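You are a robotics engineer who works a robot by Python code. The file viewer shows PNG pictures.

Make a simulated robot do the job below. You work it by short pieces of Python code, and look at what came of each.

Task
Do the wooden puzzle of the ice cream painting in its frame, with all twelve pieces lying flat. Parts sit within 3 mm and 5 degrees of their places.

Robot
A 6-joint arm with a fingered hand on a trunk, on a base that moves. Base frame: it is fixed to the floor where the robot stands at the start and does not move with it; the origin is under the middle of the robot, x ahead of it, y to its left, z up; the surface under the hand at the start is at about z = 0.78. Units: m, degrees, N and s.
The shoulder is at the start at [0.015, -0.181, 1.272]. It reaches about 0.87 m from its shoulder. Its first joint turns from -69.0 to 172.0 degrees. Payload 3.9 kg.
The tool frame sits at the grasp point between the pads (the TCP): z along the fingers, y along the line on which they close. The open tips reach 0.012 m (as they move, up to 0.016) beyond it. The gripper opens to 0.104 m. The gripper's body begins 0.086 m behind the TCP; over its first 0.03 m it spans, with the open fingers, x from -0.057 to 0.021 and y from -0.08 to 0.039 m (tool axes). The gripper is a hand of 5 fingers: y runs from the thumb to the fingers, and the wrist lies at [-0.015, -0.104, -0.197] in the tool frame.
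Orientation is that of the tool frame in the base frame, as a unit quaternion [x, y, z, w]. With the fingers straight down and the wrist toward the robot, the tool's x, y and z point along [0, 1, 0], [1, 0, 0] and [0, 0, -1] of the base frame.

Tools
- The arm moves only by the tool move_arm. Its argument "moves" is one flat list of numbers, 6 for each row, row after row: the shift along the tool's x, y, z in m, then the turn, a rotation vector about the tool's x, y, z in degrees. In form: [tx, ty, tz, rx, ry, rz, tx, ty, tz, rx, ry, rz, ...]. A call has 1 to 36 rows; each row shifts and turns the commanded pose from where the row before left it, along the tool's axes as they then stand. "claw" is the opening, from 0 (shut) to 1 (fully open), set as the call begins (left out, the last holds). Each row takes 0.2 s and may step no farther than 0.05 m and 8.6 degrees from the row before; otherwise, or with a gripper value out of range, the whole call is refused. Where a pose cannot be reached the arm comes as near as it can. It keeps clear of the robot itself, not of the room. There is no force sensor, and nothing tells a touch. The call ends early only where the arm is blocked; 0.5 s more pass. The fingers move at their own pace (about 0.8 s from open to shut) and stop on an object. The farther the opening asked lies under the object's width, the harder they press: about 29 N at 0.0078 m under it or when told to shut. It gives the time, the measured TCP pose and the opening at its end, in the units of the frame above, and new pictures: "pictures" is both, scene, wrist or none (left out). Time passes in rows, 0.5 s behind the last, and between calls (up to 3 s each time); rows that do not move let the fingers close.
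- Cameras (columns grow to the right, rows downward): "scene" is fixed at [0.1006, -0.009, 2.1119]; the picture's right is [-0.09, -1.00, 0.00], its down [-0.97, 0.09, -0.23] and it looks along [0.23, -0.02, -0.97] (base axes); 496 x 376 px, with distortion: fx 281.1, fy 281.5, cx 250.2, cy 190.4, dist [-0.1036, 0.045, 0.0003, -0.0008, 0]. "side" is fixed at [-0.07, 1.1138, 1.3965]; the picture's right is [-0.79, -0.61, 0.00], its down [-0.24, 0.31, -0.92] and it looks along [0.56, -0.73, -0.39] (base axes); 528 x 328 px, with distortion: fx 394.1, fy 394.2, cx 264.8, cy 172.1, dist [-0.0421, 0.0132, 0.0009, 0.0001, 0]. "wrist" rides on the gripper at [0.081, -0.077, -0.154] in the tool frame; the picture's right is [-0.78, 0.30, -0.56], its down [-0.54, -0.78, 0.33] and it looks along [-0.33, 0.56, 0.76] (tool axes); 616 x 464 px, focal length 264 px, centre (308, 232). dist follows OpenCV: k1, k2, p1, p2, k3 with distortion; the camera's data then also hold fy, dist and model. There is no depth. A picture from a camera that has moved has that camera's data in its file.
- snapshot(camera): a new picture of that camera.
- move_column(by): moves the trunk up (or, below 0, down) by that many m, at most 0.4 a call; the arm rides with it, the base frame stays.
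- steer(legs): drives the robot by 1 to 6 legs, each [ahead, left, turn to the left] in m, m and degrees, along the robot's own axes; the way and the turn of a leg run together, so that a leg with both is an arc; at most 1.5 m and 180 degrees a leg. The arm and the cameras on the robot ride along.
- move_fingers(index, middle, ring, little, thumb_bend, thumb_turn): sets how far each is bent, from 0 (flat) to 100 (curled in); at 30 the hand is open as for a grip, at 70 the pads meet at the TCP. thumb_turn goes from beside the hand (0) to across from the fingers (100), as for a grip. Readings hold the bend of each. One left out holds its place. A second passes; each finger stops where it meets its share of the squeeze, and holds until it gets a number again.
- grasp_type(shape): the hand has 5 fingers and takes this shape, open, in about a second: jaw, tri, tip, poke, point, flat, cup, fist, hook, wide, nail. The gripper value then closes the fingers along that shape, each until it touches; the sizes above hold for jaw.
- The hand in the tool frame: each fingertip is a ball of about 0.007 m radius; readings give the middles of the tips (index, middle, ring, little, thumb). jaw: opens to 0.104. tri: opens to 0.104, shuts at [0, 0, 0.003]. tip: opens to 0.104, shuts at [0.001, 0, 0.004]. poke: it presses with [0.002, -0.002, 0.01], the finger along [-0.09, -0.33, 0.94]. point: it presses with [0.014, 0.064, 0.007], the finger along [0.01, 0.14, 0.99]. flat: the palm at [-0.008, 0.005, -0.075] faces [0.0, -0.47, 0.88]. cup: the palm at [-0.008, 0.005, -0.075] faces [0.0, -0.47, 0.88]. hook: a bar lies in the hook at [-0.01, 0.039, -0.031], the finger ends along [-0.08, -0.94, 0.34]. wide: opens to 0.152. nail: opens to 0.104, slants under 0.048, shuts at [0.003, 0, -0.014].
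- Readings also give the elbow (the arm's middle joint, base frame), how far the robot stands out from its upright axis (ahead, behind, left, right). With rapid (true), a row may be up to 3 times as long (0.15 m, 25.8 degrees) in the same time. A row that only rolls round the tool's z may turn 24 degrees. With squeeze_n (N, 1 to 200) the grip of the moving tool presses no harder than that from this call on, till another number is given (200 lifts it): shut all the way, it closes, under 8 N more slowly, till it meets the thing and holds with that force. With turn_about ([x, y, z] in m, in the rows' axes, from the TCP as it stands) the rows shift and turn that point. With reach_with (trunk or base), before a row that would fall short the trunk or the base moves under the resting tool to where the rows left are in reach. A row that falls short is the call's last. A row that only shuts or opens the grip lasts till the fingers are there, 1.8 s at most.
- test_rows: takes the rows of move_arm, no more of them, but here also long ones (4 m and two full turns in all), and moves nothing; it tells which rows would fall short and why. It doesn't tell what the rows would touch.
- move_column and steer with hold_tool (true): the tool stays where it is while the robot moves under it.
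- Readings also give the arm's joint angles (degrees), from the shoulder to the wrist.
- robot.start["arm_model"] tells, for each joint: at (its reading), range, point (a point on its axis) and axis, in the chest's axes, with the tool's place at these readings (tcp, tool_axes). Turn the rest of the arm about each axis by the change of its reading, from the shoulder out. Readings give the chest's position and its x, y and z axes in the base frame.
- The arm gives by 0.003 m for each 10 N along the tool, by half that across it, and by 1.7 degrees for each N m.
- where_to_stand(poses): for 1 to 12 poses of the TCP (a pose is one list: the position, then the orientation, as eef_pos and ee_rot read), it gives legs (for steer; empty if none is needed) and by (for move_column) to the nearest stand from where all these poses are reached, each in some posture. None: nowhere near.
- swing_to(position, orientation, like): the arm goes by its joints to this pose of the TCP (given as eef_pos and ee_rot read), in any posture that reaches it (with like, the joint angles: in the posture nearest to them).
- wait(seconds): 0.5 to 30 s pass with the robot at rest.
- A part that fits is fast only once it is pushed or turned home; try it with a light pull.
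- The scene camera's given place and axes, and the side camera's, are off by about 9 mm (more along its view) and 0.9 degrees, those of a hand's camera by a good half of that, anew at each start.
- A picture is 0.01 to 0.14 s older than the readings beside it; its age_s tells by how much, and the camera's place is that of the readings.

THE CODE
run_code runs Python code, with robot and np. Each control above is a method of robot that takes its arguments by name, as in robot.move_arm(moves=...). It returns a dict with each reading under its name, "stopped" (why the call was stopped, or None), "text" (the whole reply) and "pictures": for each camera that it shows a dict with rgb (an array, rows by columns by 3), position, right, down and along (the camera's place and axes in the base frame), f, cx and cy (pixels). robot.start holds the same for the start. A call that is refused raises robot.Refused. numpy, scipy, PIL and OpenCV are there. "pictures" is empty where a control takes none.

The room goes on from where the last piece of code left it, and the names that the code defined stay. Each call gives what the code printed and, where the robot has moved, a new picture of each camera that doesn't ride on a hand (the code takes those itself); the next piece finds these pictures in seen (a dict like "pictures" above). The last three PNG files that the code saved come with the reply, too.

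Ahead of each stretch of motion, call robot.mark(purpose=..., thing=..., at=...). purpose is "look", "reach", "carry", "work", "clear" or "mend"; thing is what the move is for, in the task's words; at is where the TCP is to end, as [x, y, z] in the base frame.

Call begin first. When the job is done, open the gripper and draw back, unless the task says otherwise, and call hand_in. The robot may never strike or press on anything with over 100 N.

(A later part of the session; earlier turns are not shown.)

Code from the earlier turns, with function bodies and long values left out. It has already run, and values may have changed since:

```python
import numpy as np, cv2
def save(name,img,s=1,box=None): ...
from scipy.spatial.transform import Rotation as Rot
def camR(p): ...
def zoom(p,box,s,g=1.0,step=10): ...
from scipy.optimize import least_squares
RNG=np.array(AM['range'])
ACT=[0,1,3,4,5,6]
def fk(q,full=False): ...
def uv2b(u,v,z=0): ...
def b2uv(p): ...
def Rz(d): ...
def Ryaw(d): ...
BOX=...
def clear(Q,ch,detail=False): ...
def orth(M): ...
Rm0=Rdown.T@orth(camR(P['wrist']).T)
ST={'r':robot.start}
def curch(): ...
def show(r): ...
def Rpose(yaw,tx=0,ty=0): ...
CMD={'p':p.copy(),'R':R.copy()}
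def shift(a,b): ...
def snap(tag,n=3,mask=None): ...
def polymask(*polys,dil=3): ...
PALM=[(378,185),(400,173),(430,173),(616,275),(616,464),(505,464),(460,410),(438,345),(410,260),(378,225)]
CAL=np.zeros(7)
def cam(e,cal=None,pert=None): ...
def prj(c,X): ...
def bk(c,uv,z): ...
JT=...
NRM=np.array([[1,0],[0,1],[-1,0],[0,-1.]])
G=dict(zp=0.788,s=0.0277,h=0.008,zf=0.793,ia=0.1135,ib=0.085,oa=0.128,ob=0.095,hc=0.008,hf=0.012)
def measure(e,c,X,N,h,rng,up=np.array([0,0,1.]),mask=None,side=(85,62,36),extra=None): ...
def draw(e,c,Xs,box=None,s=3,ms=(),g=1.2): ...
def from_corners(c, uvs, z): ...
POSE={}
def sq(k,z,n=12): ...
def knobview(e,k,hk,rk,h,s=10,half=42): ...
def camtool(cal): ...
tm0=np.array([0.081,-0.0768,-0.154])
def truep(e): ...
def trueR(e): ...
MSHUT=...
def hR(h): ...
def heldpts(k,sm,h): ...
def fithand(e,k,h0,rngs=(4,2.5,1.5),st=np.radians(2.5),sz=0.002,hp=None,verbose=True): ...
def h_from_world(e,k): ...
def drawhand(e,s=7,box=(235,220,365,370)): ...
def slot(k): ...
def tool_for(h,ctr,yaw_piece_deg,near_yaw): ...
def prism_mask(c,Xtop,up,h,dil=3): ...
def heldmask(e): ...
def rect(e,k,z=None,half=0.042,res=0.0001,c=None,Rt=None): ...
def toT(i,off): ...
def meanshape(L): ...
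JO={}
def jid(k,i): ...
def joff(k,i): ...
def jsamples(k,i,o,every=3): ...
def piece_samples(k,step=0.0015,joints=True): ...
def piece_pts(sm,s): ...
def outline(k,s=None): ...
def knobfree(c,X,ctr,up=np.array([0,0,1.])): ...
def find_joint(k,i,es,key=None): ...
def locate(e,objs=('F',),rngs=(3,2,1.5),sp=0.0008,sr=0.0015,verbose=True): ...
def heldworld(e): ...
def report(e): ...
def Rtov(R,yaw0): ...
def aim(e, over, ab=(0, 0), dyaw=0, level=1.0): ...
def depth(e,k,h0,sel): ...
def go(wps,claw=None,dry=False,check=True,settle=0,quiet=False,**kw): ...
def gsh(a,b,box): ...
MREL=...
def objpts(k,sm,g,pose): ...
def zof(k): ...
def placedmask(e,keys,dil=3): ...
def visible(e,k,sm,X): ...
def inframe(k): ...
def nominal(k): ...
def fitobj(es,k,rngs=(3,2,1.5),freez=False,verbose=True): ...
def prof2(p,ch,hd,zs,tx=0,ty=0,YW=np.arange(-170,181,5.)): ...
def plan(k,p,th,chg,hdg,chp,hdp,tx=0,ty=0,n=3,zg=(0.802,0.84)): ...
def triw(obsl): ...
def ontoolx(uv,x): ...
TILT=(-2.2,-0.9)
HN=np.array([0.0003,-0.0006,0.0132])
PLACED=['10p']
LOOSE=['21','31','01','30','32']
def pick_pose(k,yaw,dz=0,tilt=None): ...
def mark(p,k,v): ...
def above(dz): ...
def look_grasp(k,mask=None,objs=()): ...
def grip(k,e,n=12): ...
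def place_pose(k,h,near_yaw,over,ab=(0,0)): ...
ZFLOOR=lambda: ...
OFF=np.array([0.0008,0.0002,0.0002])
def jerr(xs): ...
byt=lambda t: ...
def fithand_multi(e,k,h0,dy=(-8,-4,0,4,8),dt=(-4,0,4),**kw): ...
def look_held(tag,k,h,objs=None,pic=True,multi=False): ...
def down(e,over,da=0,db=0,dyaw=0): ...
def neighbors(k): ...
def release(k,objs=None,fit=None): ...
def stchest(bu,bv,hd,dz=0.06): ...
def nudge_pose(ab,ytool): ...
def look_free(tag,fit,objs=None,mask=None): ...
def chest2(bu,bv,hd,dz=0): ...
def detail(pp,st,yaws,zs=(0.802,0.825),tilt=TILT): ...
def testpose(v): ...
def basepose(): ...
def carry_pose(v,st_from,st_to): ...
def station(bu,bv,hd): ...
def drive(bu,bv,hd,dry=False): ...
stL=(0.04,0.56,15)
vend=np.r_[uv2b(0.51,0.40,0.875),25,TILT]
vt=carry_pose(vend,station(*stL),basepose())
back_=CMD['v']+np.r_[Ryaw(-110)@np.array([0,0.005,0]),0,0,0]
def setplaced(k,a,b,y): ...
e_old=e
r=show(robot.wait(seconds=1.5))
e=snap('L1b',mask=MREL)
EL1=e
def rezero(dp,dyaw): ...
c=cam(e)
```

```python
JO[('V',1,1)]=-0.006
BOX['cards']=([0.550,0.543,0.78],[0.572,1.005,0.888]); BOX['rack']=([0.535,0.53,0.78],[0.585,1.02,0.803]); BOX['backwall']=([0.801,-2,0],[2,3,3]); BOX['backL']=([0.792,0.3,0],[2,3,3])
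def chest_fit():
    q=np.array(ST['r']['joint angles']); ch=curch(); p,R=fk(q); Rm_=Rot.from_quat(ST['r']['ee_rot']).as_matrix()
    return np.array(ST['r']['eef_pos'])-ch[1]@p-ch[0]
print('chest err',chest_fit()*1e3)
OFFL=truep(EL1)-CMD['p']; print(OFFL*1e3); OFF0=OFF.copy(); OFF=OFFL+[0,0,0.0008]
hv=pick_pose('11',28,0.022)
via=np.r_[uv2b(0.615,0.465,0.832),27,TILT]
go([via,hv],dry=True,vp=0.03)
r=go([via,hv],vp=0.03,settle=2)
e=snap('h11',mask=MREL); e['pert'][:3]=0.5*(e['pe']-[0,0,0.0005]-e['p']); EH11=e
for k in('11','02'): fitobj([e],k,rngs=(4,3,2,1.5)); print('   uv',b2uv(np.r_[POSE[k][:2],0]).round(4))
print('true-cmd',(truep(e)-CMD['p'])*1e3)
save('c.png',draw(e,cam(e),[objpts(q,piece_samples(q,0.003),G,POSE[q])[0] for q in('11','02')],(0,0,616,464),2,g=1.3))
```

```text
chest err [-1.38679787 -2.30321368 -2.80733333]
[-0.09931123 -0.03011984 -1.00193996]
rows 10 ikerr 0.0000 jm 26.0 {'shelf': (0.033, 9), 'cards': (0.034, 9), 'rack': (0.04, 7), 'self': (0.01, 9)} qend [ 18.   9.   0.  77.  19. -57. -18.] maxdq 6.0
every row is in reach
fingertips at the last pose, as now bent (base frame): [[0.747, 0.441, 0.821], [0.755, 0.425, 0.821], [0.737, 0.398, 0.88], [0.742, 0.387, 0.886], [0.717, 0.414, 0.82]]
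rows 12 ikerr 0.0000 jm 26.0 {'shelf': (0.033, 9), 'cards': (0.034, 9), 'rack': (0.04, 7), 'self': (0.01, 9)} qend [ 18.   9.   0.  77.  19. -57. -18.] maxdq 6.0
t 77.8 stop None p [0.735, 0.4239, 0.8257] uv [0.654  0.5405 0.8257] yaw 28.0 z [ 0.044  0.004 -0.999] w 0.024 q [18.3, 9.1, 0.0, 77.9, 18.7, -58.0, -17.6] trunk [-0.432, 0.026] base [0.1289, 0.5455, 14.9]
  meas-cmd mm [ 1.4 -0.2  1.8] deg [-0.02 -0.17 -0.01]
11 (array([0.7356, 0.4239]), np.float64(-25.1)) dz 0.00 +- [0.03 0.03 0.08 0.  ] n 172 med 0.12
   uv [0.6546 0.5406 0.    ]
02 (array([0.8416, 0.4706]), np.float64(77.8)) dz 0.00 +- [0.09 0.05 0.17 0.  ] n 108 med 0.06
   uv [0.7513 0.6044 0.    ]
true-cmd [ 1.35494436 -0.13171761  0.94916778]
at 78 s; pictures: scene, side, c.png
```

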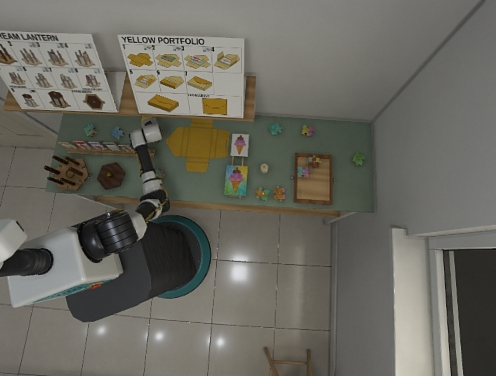

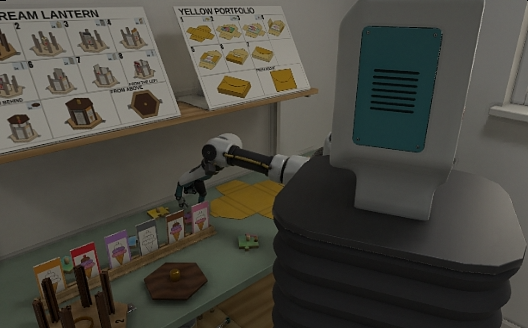

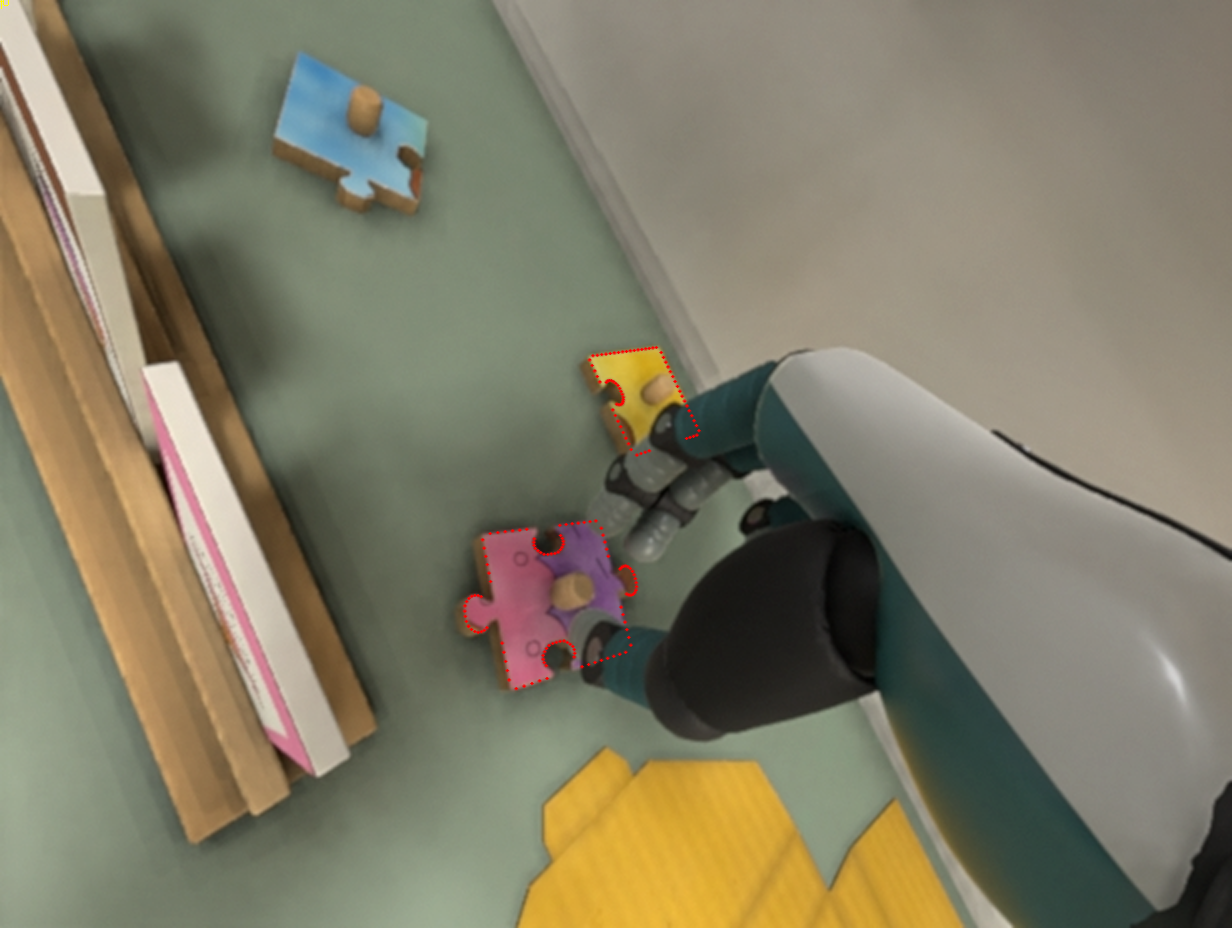

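```python
for a,b in[((270.5,94.5),(175,377)),((237.5,35.5),(89,180.5)),((223,9),(52,96.5))]: print('card',b2uv(triw([(EL1,a),(e,b)])).round(4))
print('wall foot',b2uv(bk(cam(e),[(245,0),(300,105),(345,185),(470,440)],G['zp']-0.008)).round(4))
POSE['00'],L=from_corners(cam(e),[(150,26),(137,68),(209,98.5),(214,59.5)],G['zp']); fitobj([e],'00'); print(L.round(4),b2uv(np.r_[POSE['00'][:2],0]).round(4))
p11=POSE['11'].copy(); fitobj([e],'11',freez=True); POSE['11']=p11
print([(jid('02',i),)+tuple(np.round(np.array(find_joint('02',i,[EL1]),float)*[1e3,1],2).tolist()) for i in (2,)])
OFF=truep(e)-CMD['p']
r=go([pick_pose('11',28)],vp=0.01,settle=1,quiet=True)
eg=look_grasp('11'); save('a.png',drawhand(eg,5))
assert np.abs(eg['h'][:3]-HN).max()<0.0018
HN0=HN.copy()
ec=grip('11',eg,4); save('b.png',drawhand(ec,5))
```

```text
card [0.5581 0.5475 0.8844]
card [0.558  0.6027 0.8837]
card [0.5581 0.6284 0.8836]
wall foot [[0.8008 0.8808 0.7805]
 [0.8014 0.7258 0.7805]
 [0.8073 0.6143 0.7805]
 [0.7941 0.3077 0.7805]]
00 (array([0.7808, 0.6303]), np.float64(51.8)) dz -0.00 +- [0.04 0.04 0.08 0.  ] n 206 med 0.15
[0.0527 0.0528 0.0529 0.052 ] [0.6648 0.7517 0.    ]
11 (array([0.7355, 0.4239]), np.float64(-25.1)) dz 0.13 +- [0.1  0.04 0.08 0.17] n 172 med 0.11
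[(('H', 0, 2), -2.95, 26.0)]
inhand [-0.16 -0.96 12.9 ] [-53.01   1.3    2.44] +- [0.09 0.11 0.21] [0.14 0.16 0.26] n [25 33 56  9] med 0.12
  knob off aim [-0.5 -0.4 -0.3]
width 0.0018 [[0.0093, 0.0101, 0.0038], [-0.0082, 0.0125, 0.0044], [-0.0015, -0.0087, 0.0037]]
inhand [-0.31  3.14 13.24] [-53.17   1.65   2.5 ] +- [0.1  0.14 0.24] [0.18 0.26 0.35] n [ 5 27 55 14] med 0.06
at 80 s; pictures: scene, side, a.png, b.png
```

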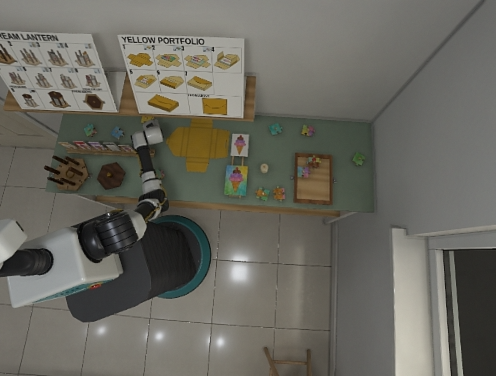

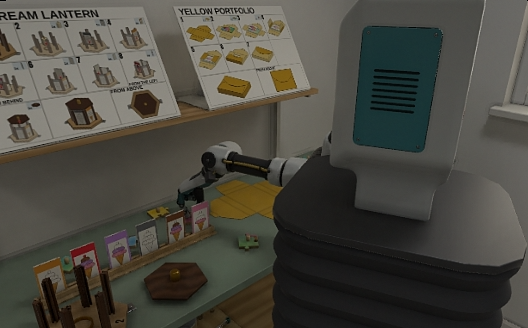

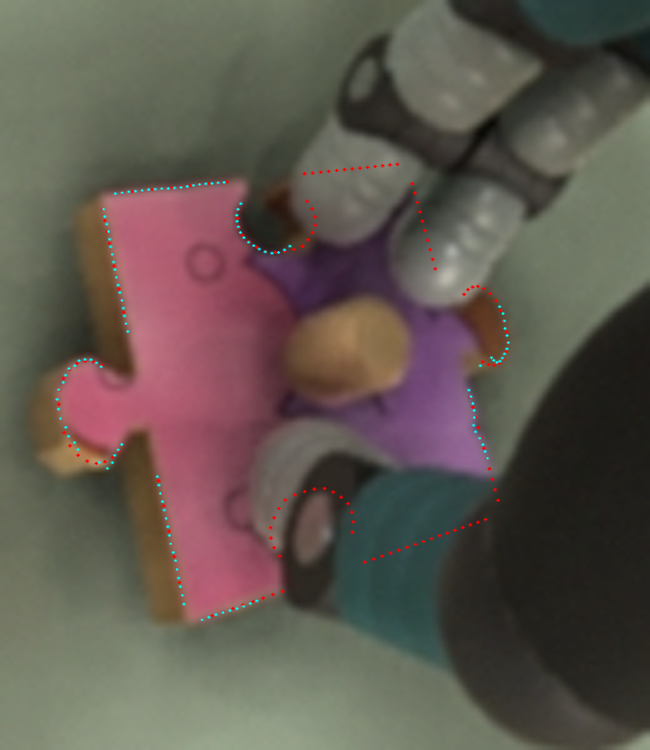

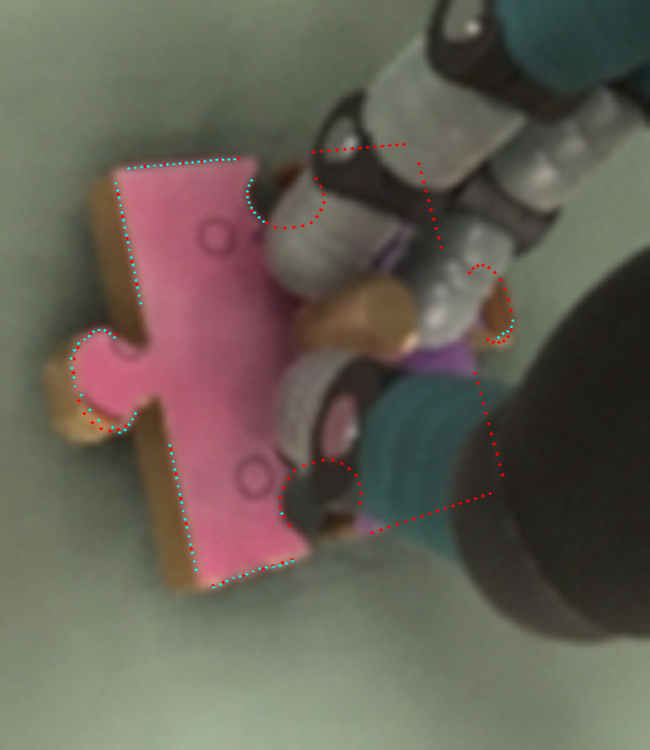

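```python
JO[('H',0,2)]=-0.003
r=show(robot.wait(seconds=1.5)); print(np.array(r['fingertips'])[[0,1,4]],r['bend'])
ec2=snap('c11b',mask=MSHUT); fithand(ec2,'11',ec['h'],rngs=(4,3,2,1.5)); save('b.png',drawhand(ec2,5))
```

```text
t 81.8 stop None p [0.7348, 0.424, 0.802] uv [0.6538 0.5406 0.802 ] yaw 28.3 z [ 0.043  0.002 -0.999] w 0.0046 q [18.8, 8.6, 0.0, 72.8, 19.1, -53.7, -19.3] trunk [-0.432, 0.026] base [0.1289, 0.5455, 14.9]
[[ 0.0088  0.0093  0.0043]
 [-0.0094  0.011   0.0043]
 [ 0.0004 -0.0089  0.0028]] [69.0, 67.0, 99.0, 100.0, 69.0, 100.0]
inhand [-0.48  2.77 12.54] [-53.85   1.48   2.56] +- [0.09 0.12 0.21] [0.17 0.21 0.32] n [10 26 54 13] med 0.07
at 82 s; pictures: scene, side, b.png
```

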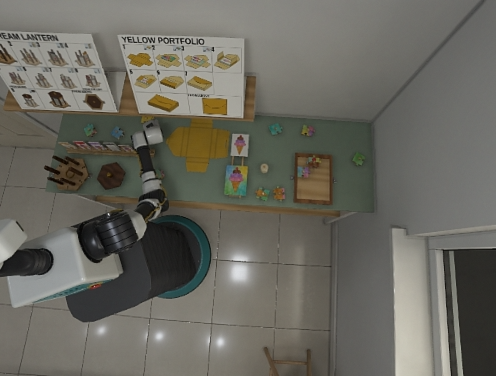

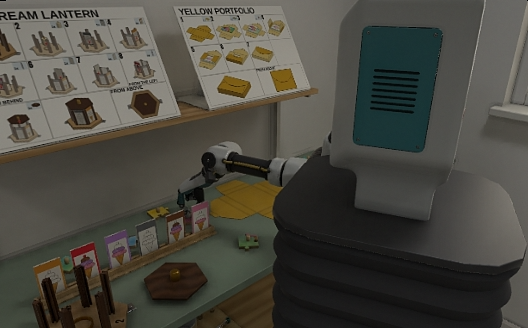

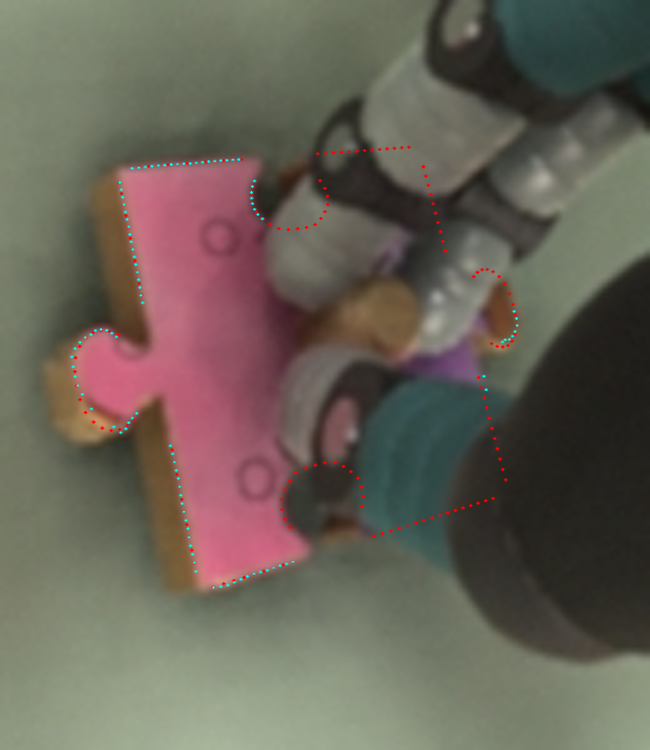

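```python
FING=[(390,176),(345,200),(322,220),(318,234),(306,242),(299,245),(296,260),(287,272),(288,290),(310,298),(322,297),(334,277),(344,268),(362,249),(378,244),(400,250)]
THUMB=[(288,288),(287,305),(293,316),(295,326),(304,328),(325,343),(345,360),(372,362),(440,348),(410,255),(370,268),(350,286),(337,304),(312,296)]
def mshut(h):
    ct=camtool(CAL); d=prj(ct,np.array([0,h[1],0.003]))-prj(ct,np.array([0,-0.0006,0.003]))
    mv=lambda P_:[np.array(p)+d*np.clip((400-p[0])/70,0,1) for p in P_]
    return polymask(PALM,np.round(mv(FING)),np.round(mv(THUMB)),dil=3)
def look_held(tag,k,h,objs=None,pic=True,multi=False):
    e=snap(tag,mask=mshut(h)); e['placed']=list(PLACED)
    h1=fithand(e,k,h,rngs=(3,2,1.5),st=np.radians(2.5),sz=0.001,verbose=False)
    d=((prj(camtool(CAL),heldpts(k,e['hs'],h1)[0])-e['hm']['u'])*e['hm']['n']).sum(1)
    if multi or (np.abs(d)<0.5).sum()<60 or np.median(np.abs(d))>0.2: fithand_multi(e,k,h,dy=(-12,-6,0,6,12))
    else: fithand(e,k,h1,rngs=(1.2,),st=np.radians(4),sz=0.002)
    e['maskF']=e['mask']|heldmask(e); e['pert'][:3]=0.5*(e['pe']-[0,0,0.0007]-e['p'])
    if objs!=():
        locate(e,['F']+[o for o in LOOSE if o!=k] if objs is None else objs); report(e)
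    print('  w',e['w'],(e['tips'][[0,1,4]]*1e3).round(1).tolist())
    if pic: save('b.png',np.hstack([drawhand(e,6,(225,215,375,375)),cv2.resize(zoom(e['im'].clip(0,255).astype(np.uint8),(185,175,415,405),4,1.4,1000),(960,960))]))
    return e
def margin(Q,e,sv,ch):
    jm=np.minimum(Q-RNG[:,0],RNG[:,1]-Q)[:,ACT].min(1); d=clear(Q,ch,True); d['self']=d['self']+0.025
    m=np.minimum.reduce([jm/8,np.min(list(d.values()),0)/0.025,(sv-0.012)/0.025,(-Q[:,5]-10)/12]); m[e>5e-4]=-3
    return m
p12=uv2b(0.728,-0.248)
for st in[(0.05,-0.03,15),(0.06,0.0,15),(0.07,0.02,15),(0.06,-0.03,22),(0.06,-0.06,25),(0.07,-0.03,10)]:
    ch=chest2(*st); o=plan('12',p12,160,ch,st[2],ch,st[2],*TILT,n=1)
    Y,m,Q=prof2(slot('11'),ch,st[2],(0.808,0.84),*TILT); i=np.abs(Y-45).argmin(); print(st,o,'| 11:',m[i].round(2),Q[i].round(0))
```

```text
(0.05, -0.03, 15) [(1.18, -65, 126, 1.18, 1.2, [36.0, 14.0, 0.0, 33.0, -31.0, -62.0, 86.0], [10.0, 44.0, 0.0, 66.0, 76.0, -105.0, -125.0])] | 11: 0.22 [-30.  56.   0. 103.  72. -31. -33.]
(0.06, 0.0, 15) [(1.18, -65, 126, 1.18, 1.36, [31.0, 16.0, 0.0, 40.0, -27.0, -63.0, 83.0], [7.0, 47.0, 0.0, 64.0, 78.0, -104.0, -129.0])] | 11: -0.23 [-36.  64.   0. 102.  83. -24. -39.]
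(0.07, 0.02, 15) [(1.18, -65, 126, 1.18, 1.35, [27.0, 18.0, 0.0, 46.0, -24.0, -64.0, 81.0], [5.0, 49.0, 0.0, 64.0, 81.0, -103.0, -131.0])] | 11: -1.51 [-42.  70.   0. 101.  96. -18. -47.]
(0.06, -0.03, 22) [(1.3, -60, 131, 1.3, 1.44, [22.0, 21.0, 0.0, 53.0, -20.0, -67.0, 82.0], [-7.0, 55.0, 0.0, 73.0, 90.0, -95.0, -126.0])] | 11: -3.0 [-52.  69.   0. 106.  60.  -6.  -9.]
(0.06, -0.06, 25) [(1.3, -60, 131, 1.3, 1.36, [20.0, 21.0, 0.0, 56.0, -20.0, -70.0, 84.0], [-13.0, 57.0, 0.0, 79.0, 95.0, -89.0, -122.0])] | 11: -3.0 [-53.  64.   0. 106.  39.  -7.   9.]
(0.07, -0.03, 10) [(0.76, -70, 121, 0.76, 1.08, [39.0, 8.0, 0.0, 30.0, -36.0, -64.0, 90.0], [11.0, 40.0, 0.0, 69.0, 73.0, -105.0, -120.0])] | 11: 0.22 [-24.  49.   0. 104.  67. -41. -36.]
at 82 s; pictures: none, as the robot has not moved
```

```python
def drive(bu,bv,hd,dry=False,settle=1.0):
    pa,ha=basepose(); pb=uv2b(bu,bv); th=hd-ha; d=Rz(-ha-th/2)@(pb-pa)/np.sinc(np.radians(th)/2/np.pi)
    q=np.array(ST['r']['joint angles']); worst={}
    for s in np.linspace(0,1,30):
        ps=pa+Rz(ha+th*s/2)@d*s*np.sinc(np.radians(th*s)/2/np.pi); c0=curch(); ch=(ps+Rz(th*s)@(c0[0]-pa),Rz(th*s)@c0[1])
        for k,v in clear(q[None],ch,True).items(): worst[k]=min(worst.get(k,9),float(v[0]))
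    print('leg',d[:2].round(3),round(th,1),{k:round(v,3) for k,v in worst.items() if v<0.06})
    if dry: return
    assert min(v for k,v in worst.items() if k!='self')>0.012
    def meas():
        p=robot.snapshot(camera='wrist')['pictures']['wrist']; R=orth(camR(p).T)@Rm0.T; return 0.7*np.array(ST['r']['eef_pos'])+0.3*(p['position']-R@tm0),R
    p0,R0=meas()
    r=robot.steer(legs=[[float(d[0]),float(d[1]),float(th)]]); show(r); assert not r['stopped']
    p1,R1=meas(); dy=np.degrees(Rot.from_matrix(R1@R0.T).as_rotvec()[2])
    v=CMD['v'].copy(); v[:3]=p1+Rz(dy)@(v[:3]-p0); v[2]=CMD['v'][2]; v[3]+=dy
    print('  base uv',b2uv(basepose()[0]).round(4)); CMD.update(v=v,p=v[:3].copy(),R=Rpose(*v[3:]))
mark('carry','11',slot('11')+[0,0,0.016])
r=go([above(0.018),np.r_[uv2b(0.62,0.465,0.83),30,TILT],np.r_[uv2b(0.50,0.40,0.885),42,TILT]],vp=0.03,blend=0.6)
e=look_held('t11','11',ec2['h'],objs=(),pic=False)
drive(0.0,0.10,0)
OFF=OFF0.copy()
t=place_pose('11',e['h'],44,0.030,(0,0.0004))
r=go([t+[0,0,0.02,0,0,0],t],vp=0.03,settle=3)
ep=e; e=look_held('p11a','11',ep['h'],('F','21','31'))
save('c.png',draw(e,cam(e),[e['fm'][0]],(0,0,616,464),2,[e['fm'][1]]))
```

```text
rows 11 ikerr 0.0000 jm 24.5 {'shelf': (0.038, 1), 'cards': (0.033, 0), 'rack': (0.039, 0), 'self': (0.01, 0)} qend [-25.  52.   0. 119.  48. -45.  -6.] maxdq 7.0
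t 85.1 stop None p [0.5601, 0.3102, 0.8877] uv [0.5005 0.3993 0.8877] yaw 42.2 z [ 0.042  0.012 -0.999] w 0.0029 q [-24.0, 50.4, 0.0, 120.1, 47.2, -47.2, -5.7] trunk [-0.432, 0.026] base [0.1289, 0.5455, 14.9]
  meas-cmd mm [ 0.4 -0.8  2.7] deg [-0.13 -0.2   0.2 ]
inhand [-1.5   3.22 13.99] [-52.53  -0.31   3.91] +- [0.1  0.11 0.21] [0.13 0.2  0.3 ] n [12 25 57 15] med 0.09
  w 0.0029 [[9.0, 8.2, 3.9], [-9.4, 11.0, 4.3], [0.4, -8.9, 2.8]]
leg [-0.17 -0.43] -14.9 {'candle': 0.048, 'flame': 0.037}
t 89.3 stop None p [0.3691, -0.2296, 0.8861] uv [ 0.4022 -0.1648  0.8861] yaw 26.9 z [ 0.046  0.002 -0.999] w 0.002 q [-23.9, 50.1, 0.0, 120.1, 47.0, -47.5, -5.8] trunk [-0.432, 0.026] base [0.0167, 0.1065, -0.3]
  base uv [-0.0013  0.1078  0.    ]
rows 11 ikerr 0.0000 jm 26.1 {} qend [ 13.  45.   0.  67.  81. -68. -68.] maxdq 12.0
t 92.2 stop None p [0.4477, -0.3657, 0.8395] uv [ 0.5024 -0.2859  0.8395] yaw 43.2 z [ 0.046  0.05  -0.998] w 0.0036 q [12.1, 45.2, 0.0, 68.8, 81.1, -67.4, -66.9] trunk [-0.432, 0.026] base [0.0167, 0.1065, -0.3]
  meas-cmd mm [ 1.6 -2.3  1. ] deg [-0.04  0.02  0.03]
inhand [-1.82  3.   14.37] [-51.3    0.86   2.46] +- [0.11 0.12 0.24] [0.2  0.38 0.42] n [ 6 25 55 19] med 0.1
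locate n 453 med 0.09 pert [ 0.23 -0.97  0.43] [-0.15 -0.02 -0.03] +- [0.05 0.04 0.05] true-cmd [ 1.92 -1.57  0.39]
piece vs slot: a 1.55 b -1.53 mm, bottom over floor 29.79 mm, yaw 1.32, tilt(a,b) [-0.06 -1.79]
  w 0.0036 [[9.0, 8.2, 3.9], [-8.8, 11.4, 2.7], [-1.3, -9.0, 2.5]]
at 92 s; pictures: scene, side, b.png, c.png
```

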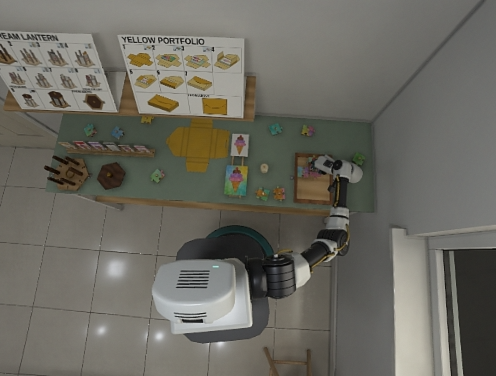

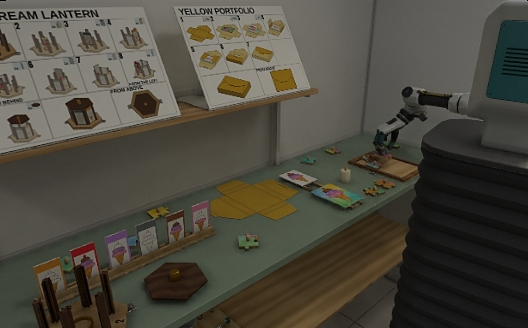

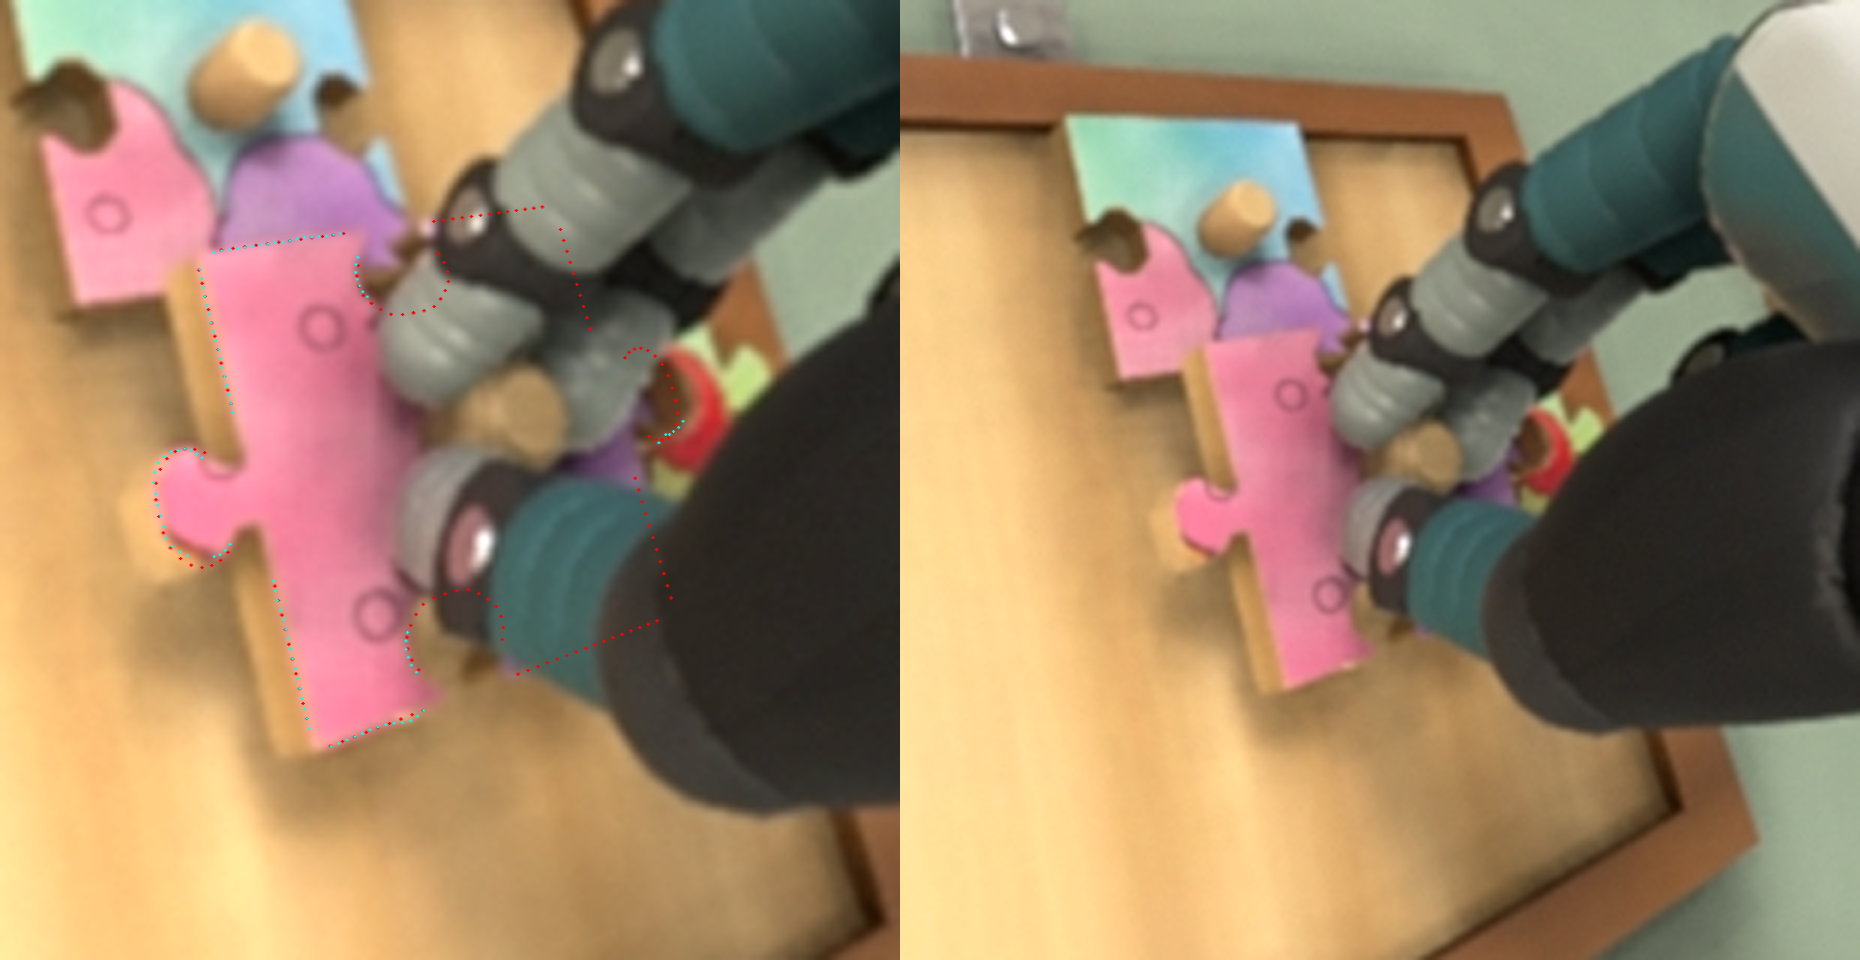

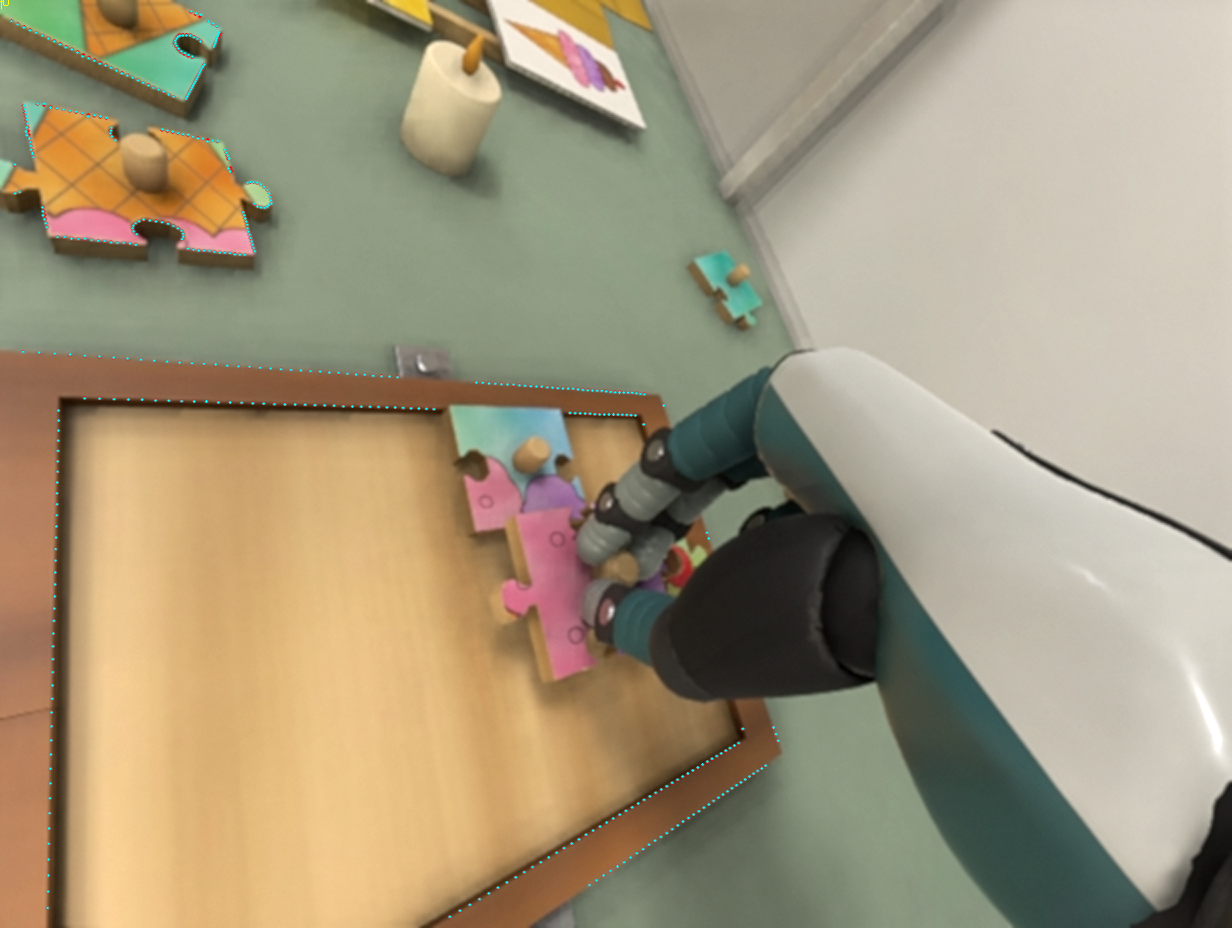

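```python
from scipy.optimize import minimize
def gaps(k,x):   # x = a,b (mm), yaw (deg) against the slot; gaps in mm
    out={}
    def disp(y,pt): return y[:2]+np.radians(y[2])*np.array([-pt[1],pt[0]])
    r,c=int(k[0]),int(k[1])
    for i,(dr,dc) in enumerate([(-1,0),(0,-1),(1,0),(0,1)]):
        N=NRM[i];T=np.array([-N[1],N[0]]); q='%d%dp'%(r+dr,c+dc); wall=not(0<=r+dr<4 and 0<=c+dc<3)
        if not wall and q not in PLACED: continue
        y=np.zeros(3) if wall else inframe(q); g0=(0.42 if i%2==0 else 0.6) if wall else 0.8
        for t in(-26.6,26.6): pt=N*27+T*t; out[i,t]=g0-(disp(x,pt)-disp(y,pt-54*N))@N
        if JT[k][i]:
            pt=N*(27+6*JT[k][i])+T*(joff(k,i) or 0)*1e3; out[i,'j']=(0.5 if wall else 0.8)-np.linalg.norm(disp(x,pt)-disp(y,pt-54*N))
    return out
def target(k,pull=0.25):
    f=lambda x:np.log(np.sum(np.exp(-np.array(list(gaps(k,x).values()))/0.08)))*0.08+pull*(x[0]**2+x[1]**2+(0.5*x[2])**2)
    x=minimize(f,np.zeros(3),method='Nelder-Mead',options=dict(initial_simplex=np.vstack([np.zeros(3),0.3*np.eye(3)]))).x
    print('target',x.round(2),'min gap %.2f'%min(gaps(k,x).values())); return x
def state(e):
    p,R=heldworld(e); Rf=Rz(np.degrees(POSE['F'][2])); d=Rf.T@(p-R[:,2]*0.008-slot(e['hk'])); Rr=Rf.T@R
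    return np.array([d[0]*1e3,d[1]*1e3,np.degrees(np.arctan2(Rr[1,0],Rr[0,0]))]),(p[2]-0.008-ZFLOOR())*1e3,np.degrees(Rr[:2,2])
fitobj([e],'10p')
X=target('11')
def aimx(e,over,X,**k): return aim(e,over,X[:2]*1e-3,X[2],**k)
r=go([aimx(e,0.017,X),aimx(e,0.0098,X)],vp=0.004,va=1.5,ramp=1.5,blend=0.5,settle=3,quiet=True)
ep=e; e=look_held('p11b','11',ep['h'],('F','21','31')); s=state(e); print(s,{k:round(v,2) for k,v in gaps('11',s[0]).items()})
```

```text
10p [0.56 0.84 0.08] dz 0.00 +- [0.03 0.03 0.09 0.  ] n 169 med 0.09
target [ 0.05  0.52 -0.13] min gap 0.20
inhand [-1.9   2.87 13.61] [-51.68  -1.09   1.95] +- [0.12 0.11 0.24] [0.19 0.36 0.4 ] n [ 6 25 54 19] med 0.13
locate n 371 med 0.09 pert [-0.53  0.14  0.08] [-0.11  0.01 -0.03] +- [0.04 0.04 0.04] true-cmd [ 2.22 -2.11  2.23]
piece vs slot: a 0.43 b -0.11 mm, bottom over floor 12.41 mm, yaw -0.30, tilt(a,b) [-2.03  0.81]
  w 0.0036 [[9.0, 8.2, 3.9], [-8.8, 11.4, 2.7], [-1.3, -9.0, 2.5]]
(array([ 0.71332323, -0.22331973, -0.29561488]), np.float64(12.409513000973483), array([-2.03035757,  0.80606065])) {(0, -26.6): np.float64(0.02), (0, 26.6): np.float64(-0.51), (0, 'j'): np.float64(-0.43), (1, -26.6): np.float64(2.04), (1, 26.6): np.float64(1.69), (1, 'j'): np.float64(-0.29)}
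at 94 s; pictures: scene, side, b.png
```

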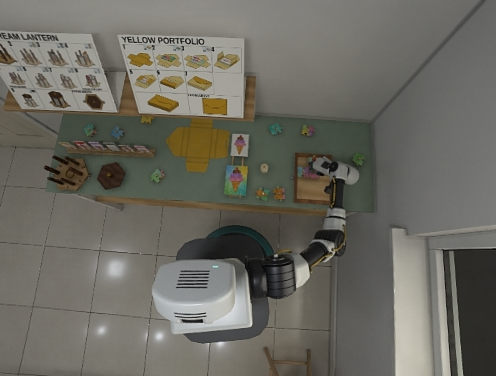

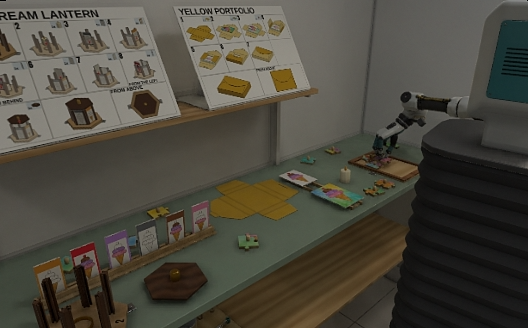

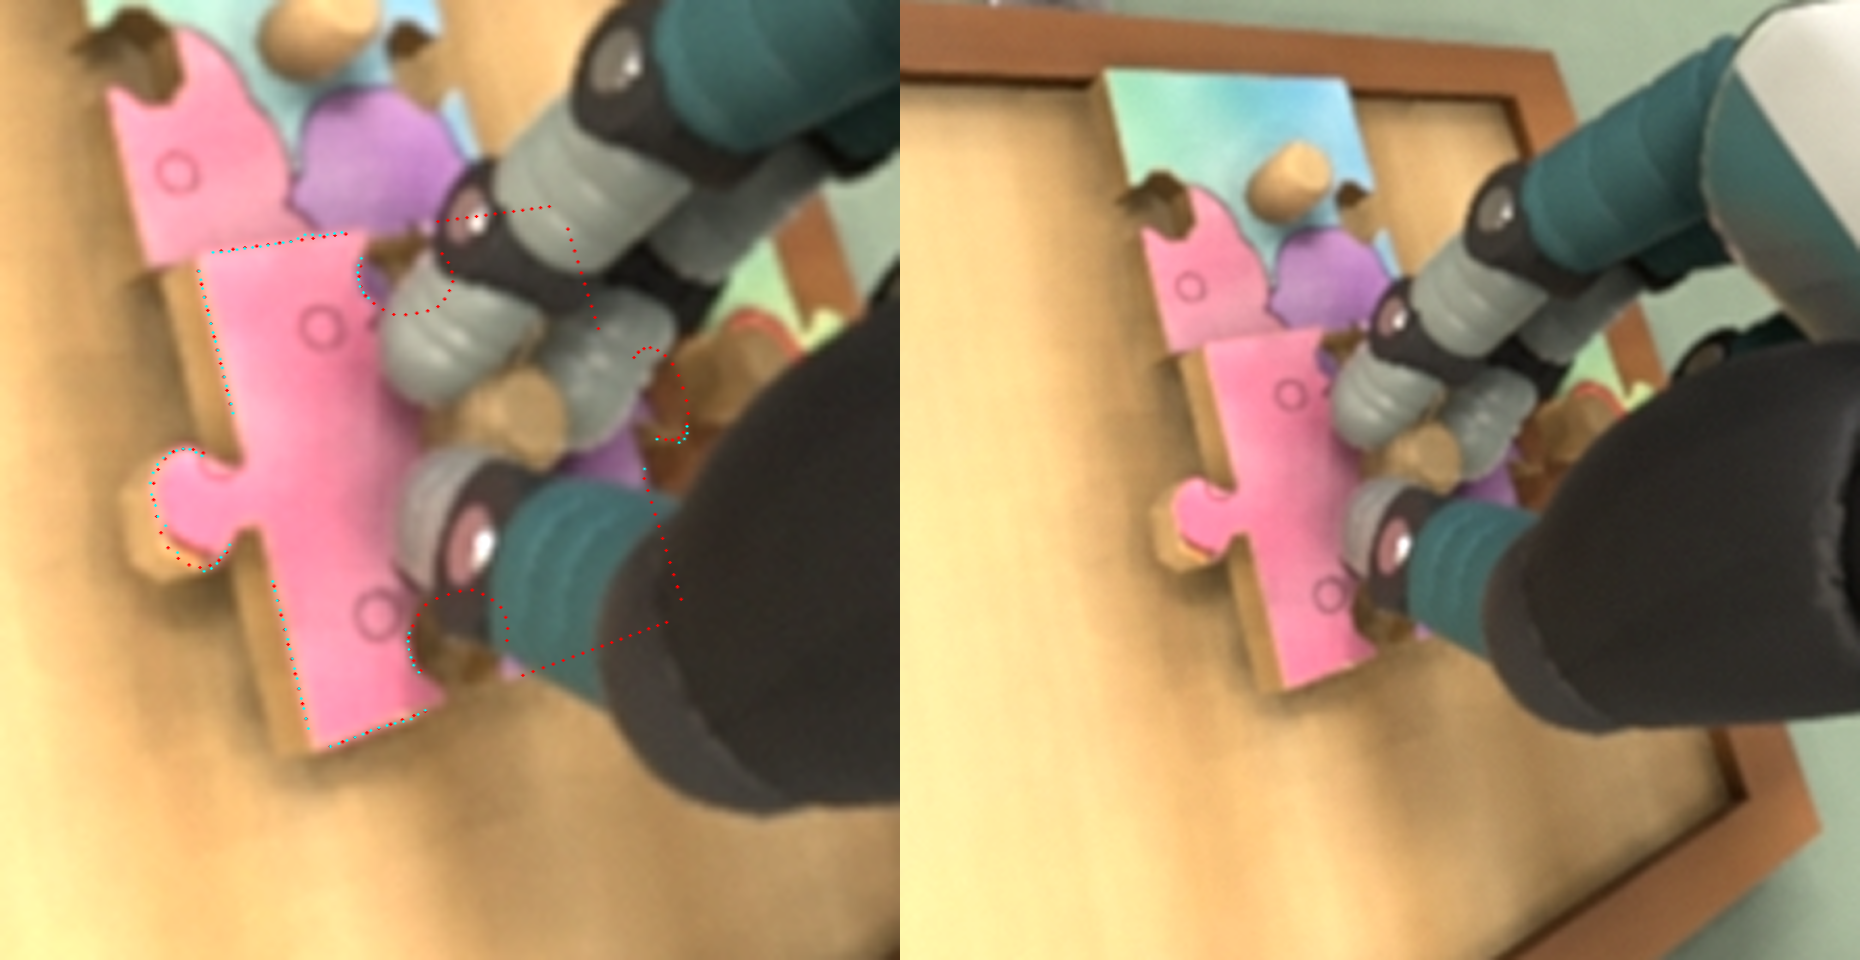

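```python
def marks(a,b,boxes):
    out=[]
    for box in boxes:
        f=lambda e:np.ascontiguousarray(e['im'][box[1]:box[3],box[0]:box[2],0]).astype(np.float32)
        out.append(shift(f(a),f(b)).round(2).tolist())
    return out
print(marks(ep,e,[(272,263,285,276),(281,311,293,324)]),marks(byt('t11'),ep,[(272,263,285,276),(281,311,293,324)]))
def fithand_joint(es,k,h0,rngs=(1.5,1.2),st=np.radians(3),sz=0.002):
    c=camtool(CAL); h=h0.copy(); sm=piece_samples(k,0.001)
    for rng in rngs:
        X,N,up=heldpts(k,sm,h); ms=[measure(e,c,X,N,G['h'],rng,up=up) for e in es]
        s2=np.vstack([sm[m['ok']] for m in ms]);U=np.vstack([m['u'] for m in ms]);Nn=np.vstack([m['n'] for m in ms]);W=np.concatenate([m['wt'] for m in ms])
        def rr(v):
            x=((prj(c,heldpts(k,s2,v)[0])-U)*Nn).sum(1)*W*0.6
            return np.r_[np.sign(x)*np.sqrt(np.log1p(x*x)),(v[2]-h0[2])/sz,(v[4:]-h0[4:])/st]
        h=least_squares(rr,h,x_scale=[1e-3]*3+[0.02]*3).x
    print('joint',(h[:3]*1e3).round(2),np.degrees(h[3:]).round(2)); return h
for x in(ep,e): x['mask']=x['mask'].copy()
h=fithand_joint([ep,e],'11',(ep['h']+e['h'])/2)
for hh in(ep['h'],e['h'],h):
    e2=dict(e);e2['h']=hh; print(state(e2))
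save('b.png',np.hstack([draw(x,camtool(CAL),[heldpts('11',piece_samples('11',0.002),h)[0]],(240,240,350,350),8,g=1.3) for x in(ep,e)]))
```

```text
Traceback (most recent call last):
  File "code73", line 8, in <module>
    print(marks(ep,e,[(272,263,285,276),(281,311,293,324)]),marks(byt('t11'),ep,[(272,263,285,276),(281,311,293,324)]))
                                                            ~~~~~^^^^^^^^^^^^^^^^^^^^^^^^^^^^^^^^^^^^^^^^^^^^^^^^^^^^^
  File "code73", line 6, in marks
    out.append(shift(f(a),f(b)).round(2).tolist())
               ~~~~~^^^^^^^^^^^
  File "code20", line 6, in shift
    Wm=np.eye(2,3,dtype=np.float32); cv2.findTransformECC(a,b,Wm,cv2.MOTION_TRANSLATION,(3,100,1e-6),None,1); return Wm[:,2]
                                     ~~~~~~~~~~~~~~~~~~~~^^^^^^^^^^^^^^^^^^^^^^^^^^^^^^^^^^^^^^^^^^^^^^^^^^^
cv2.error: OpenCV(4.12.0) /io/opencv/modules/video/src/ecc.cpp:589: error: (-7:Iterations do not converge) The algorithm stopped before its convergence. The correlation is going to be minimized. Images may be uncorrelated or non-overlapped in function 'findTransformECC'
at 94 s; pictures: none, as the robot has not moved
```

```python
print(marks(ep,e,[(272,263,285,276),(281,311,293,324)]))
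def fithand_joint(es,k,h0,rngs=(1.5,1.2),st=np.radians(3),sz=0.002):
    c=camtool(CAL); h=h0.copy(); sm=piece_samples(k,0.001)
    for rng in rngs:
        X,N,up=heldpts(k,sm,h); ms=[measure(e,c,X,N,G['h'],rng,up=up) for e in es]
        s2=np.vstack([sm[m['ok']] for m in ms]);U=np.vstack([m['u'] for m in ms]);Nn=np.vstack([m['n'] for m in ms]);W=np.concatenate([m['wt'] for m in ms])
        def rr(v):
            x=((prj(c,heldpts(k,s2,v)[0])-U)*Nn).sum(1)*W*0.6
            return np.r_[np.sign(x)*np.sqrt(np.log1p(x*x)),(v[2]-h0[2])/sz,(v[4:]-h0[4:])/st]
        h=least_squares(rr,h,x_scale=[1e-3]*3+[0.02]*3).x
    print('joint',(h[:3]*1e3).round(2),np.degrees(h[3:]).round(2)); return h
h=fithand_joint([ep,e],'11',(ep['h']+e['h'])/2)
for hh in(ep['h'],e['h'],h):
    e2=dict(e);e2['h']=hh; print(state(e2))
save('b.png',np.hstack([draw(x,camtool(CAL),[heldpts('11',piece_samples('11',0.002),h)[0]],(240,240,350,350),8,g=1.3) for x in(ep,e)]))
```

```text
[[-0.029999999329447746, -0.03999999910593033], [0.550000011920929, -0.3400000035762787]]
joint [-1.82  2.95 13.96] [-51.37   0.06   2.09]
(array([0.50545853, 0.06517608, 0.11052405]), np.float64(11.655704513422904), array([-0.19826844, -0.00916379]))
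(array([ 0.71332323, -0.22331973, -0.29561488]), np.float64(12.409513000973483), array([-2.03035757,  0.80606065]))
(array([ 0.57124853, -0.01289157,  0.0319532 ]), np.float64(12.059650898520236), array([-1.04912823,  0.19599929]))
at 94 s; pictures: b.png
```

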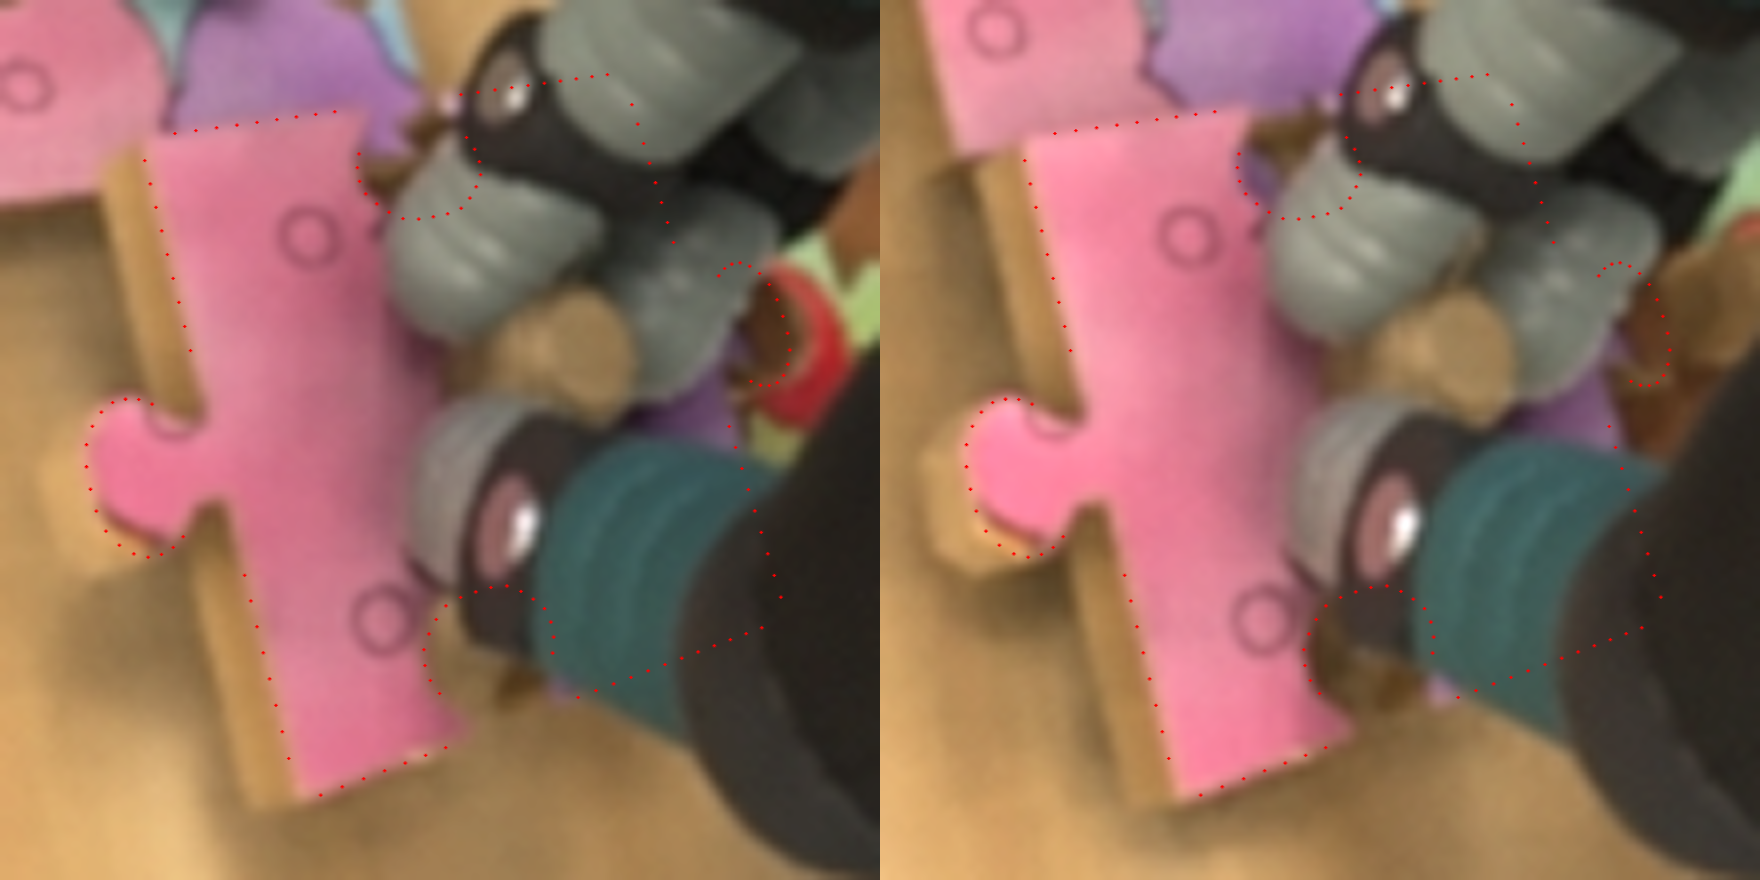

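```python
e['h']=h
def down_to(e,X,over,frac=1.0):
    s=state(e); d=(X-s[0])*frac; return down(e,over,d[0]*1e-3,d[1]*1e-3,d[2])
X=np.array([0.25,0.55,0.0])
r=go([down_to(e,X,0.0095),down_to(e,X,0.0056)],vp=0.0015,ramp=1,blend=0.3,settle=2,quiet=True)
ep=e; e=look_held('p11c','11',ep['h'],('F','21','31')); print(state(e)); print(marks(ep,e,[(272,263,285,276),(281,311,291,324)]))
```

```text
inhand [-2.03  2.93 13.74] [-51.9   -1.62   1.83] +- [0.12 0.11 0.24] [0.15 0.23 0.31] n [13 25 54 19] med 0.09
locate n 353 med 0.08 pert [1.62 0.15 0.32] [-0.05 -0.01 -0.03] +- [0.03 0.03 0.04] true-cmd [ 2.12 -1.57  1.88]
piece vs slot: a 0.06 b 0.95 mm, bottom over floor 5.48 mm, yaw -0.51, tilt(a,b) [-2.51  1.04]
  w 0.0036 [[9.0, 8.2, 3.9], [-8.8, 11.4, 2.7], [-1.3, -9.0, 2.5]]
(array([ 0.41470416,  0.80446466, -0.514955  ]), np.float64(5.47829910217934), array([-2.51227025,  1.03618793]))
[[0.10999999940395355, -0.029999999329447746], [0.029999999329447746, -0.019999999552965164]]
at 96 s; pictures: scene, side, b.png
```

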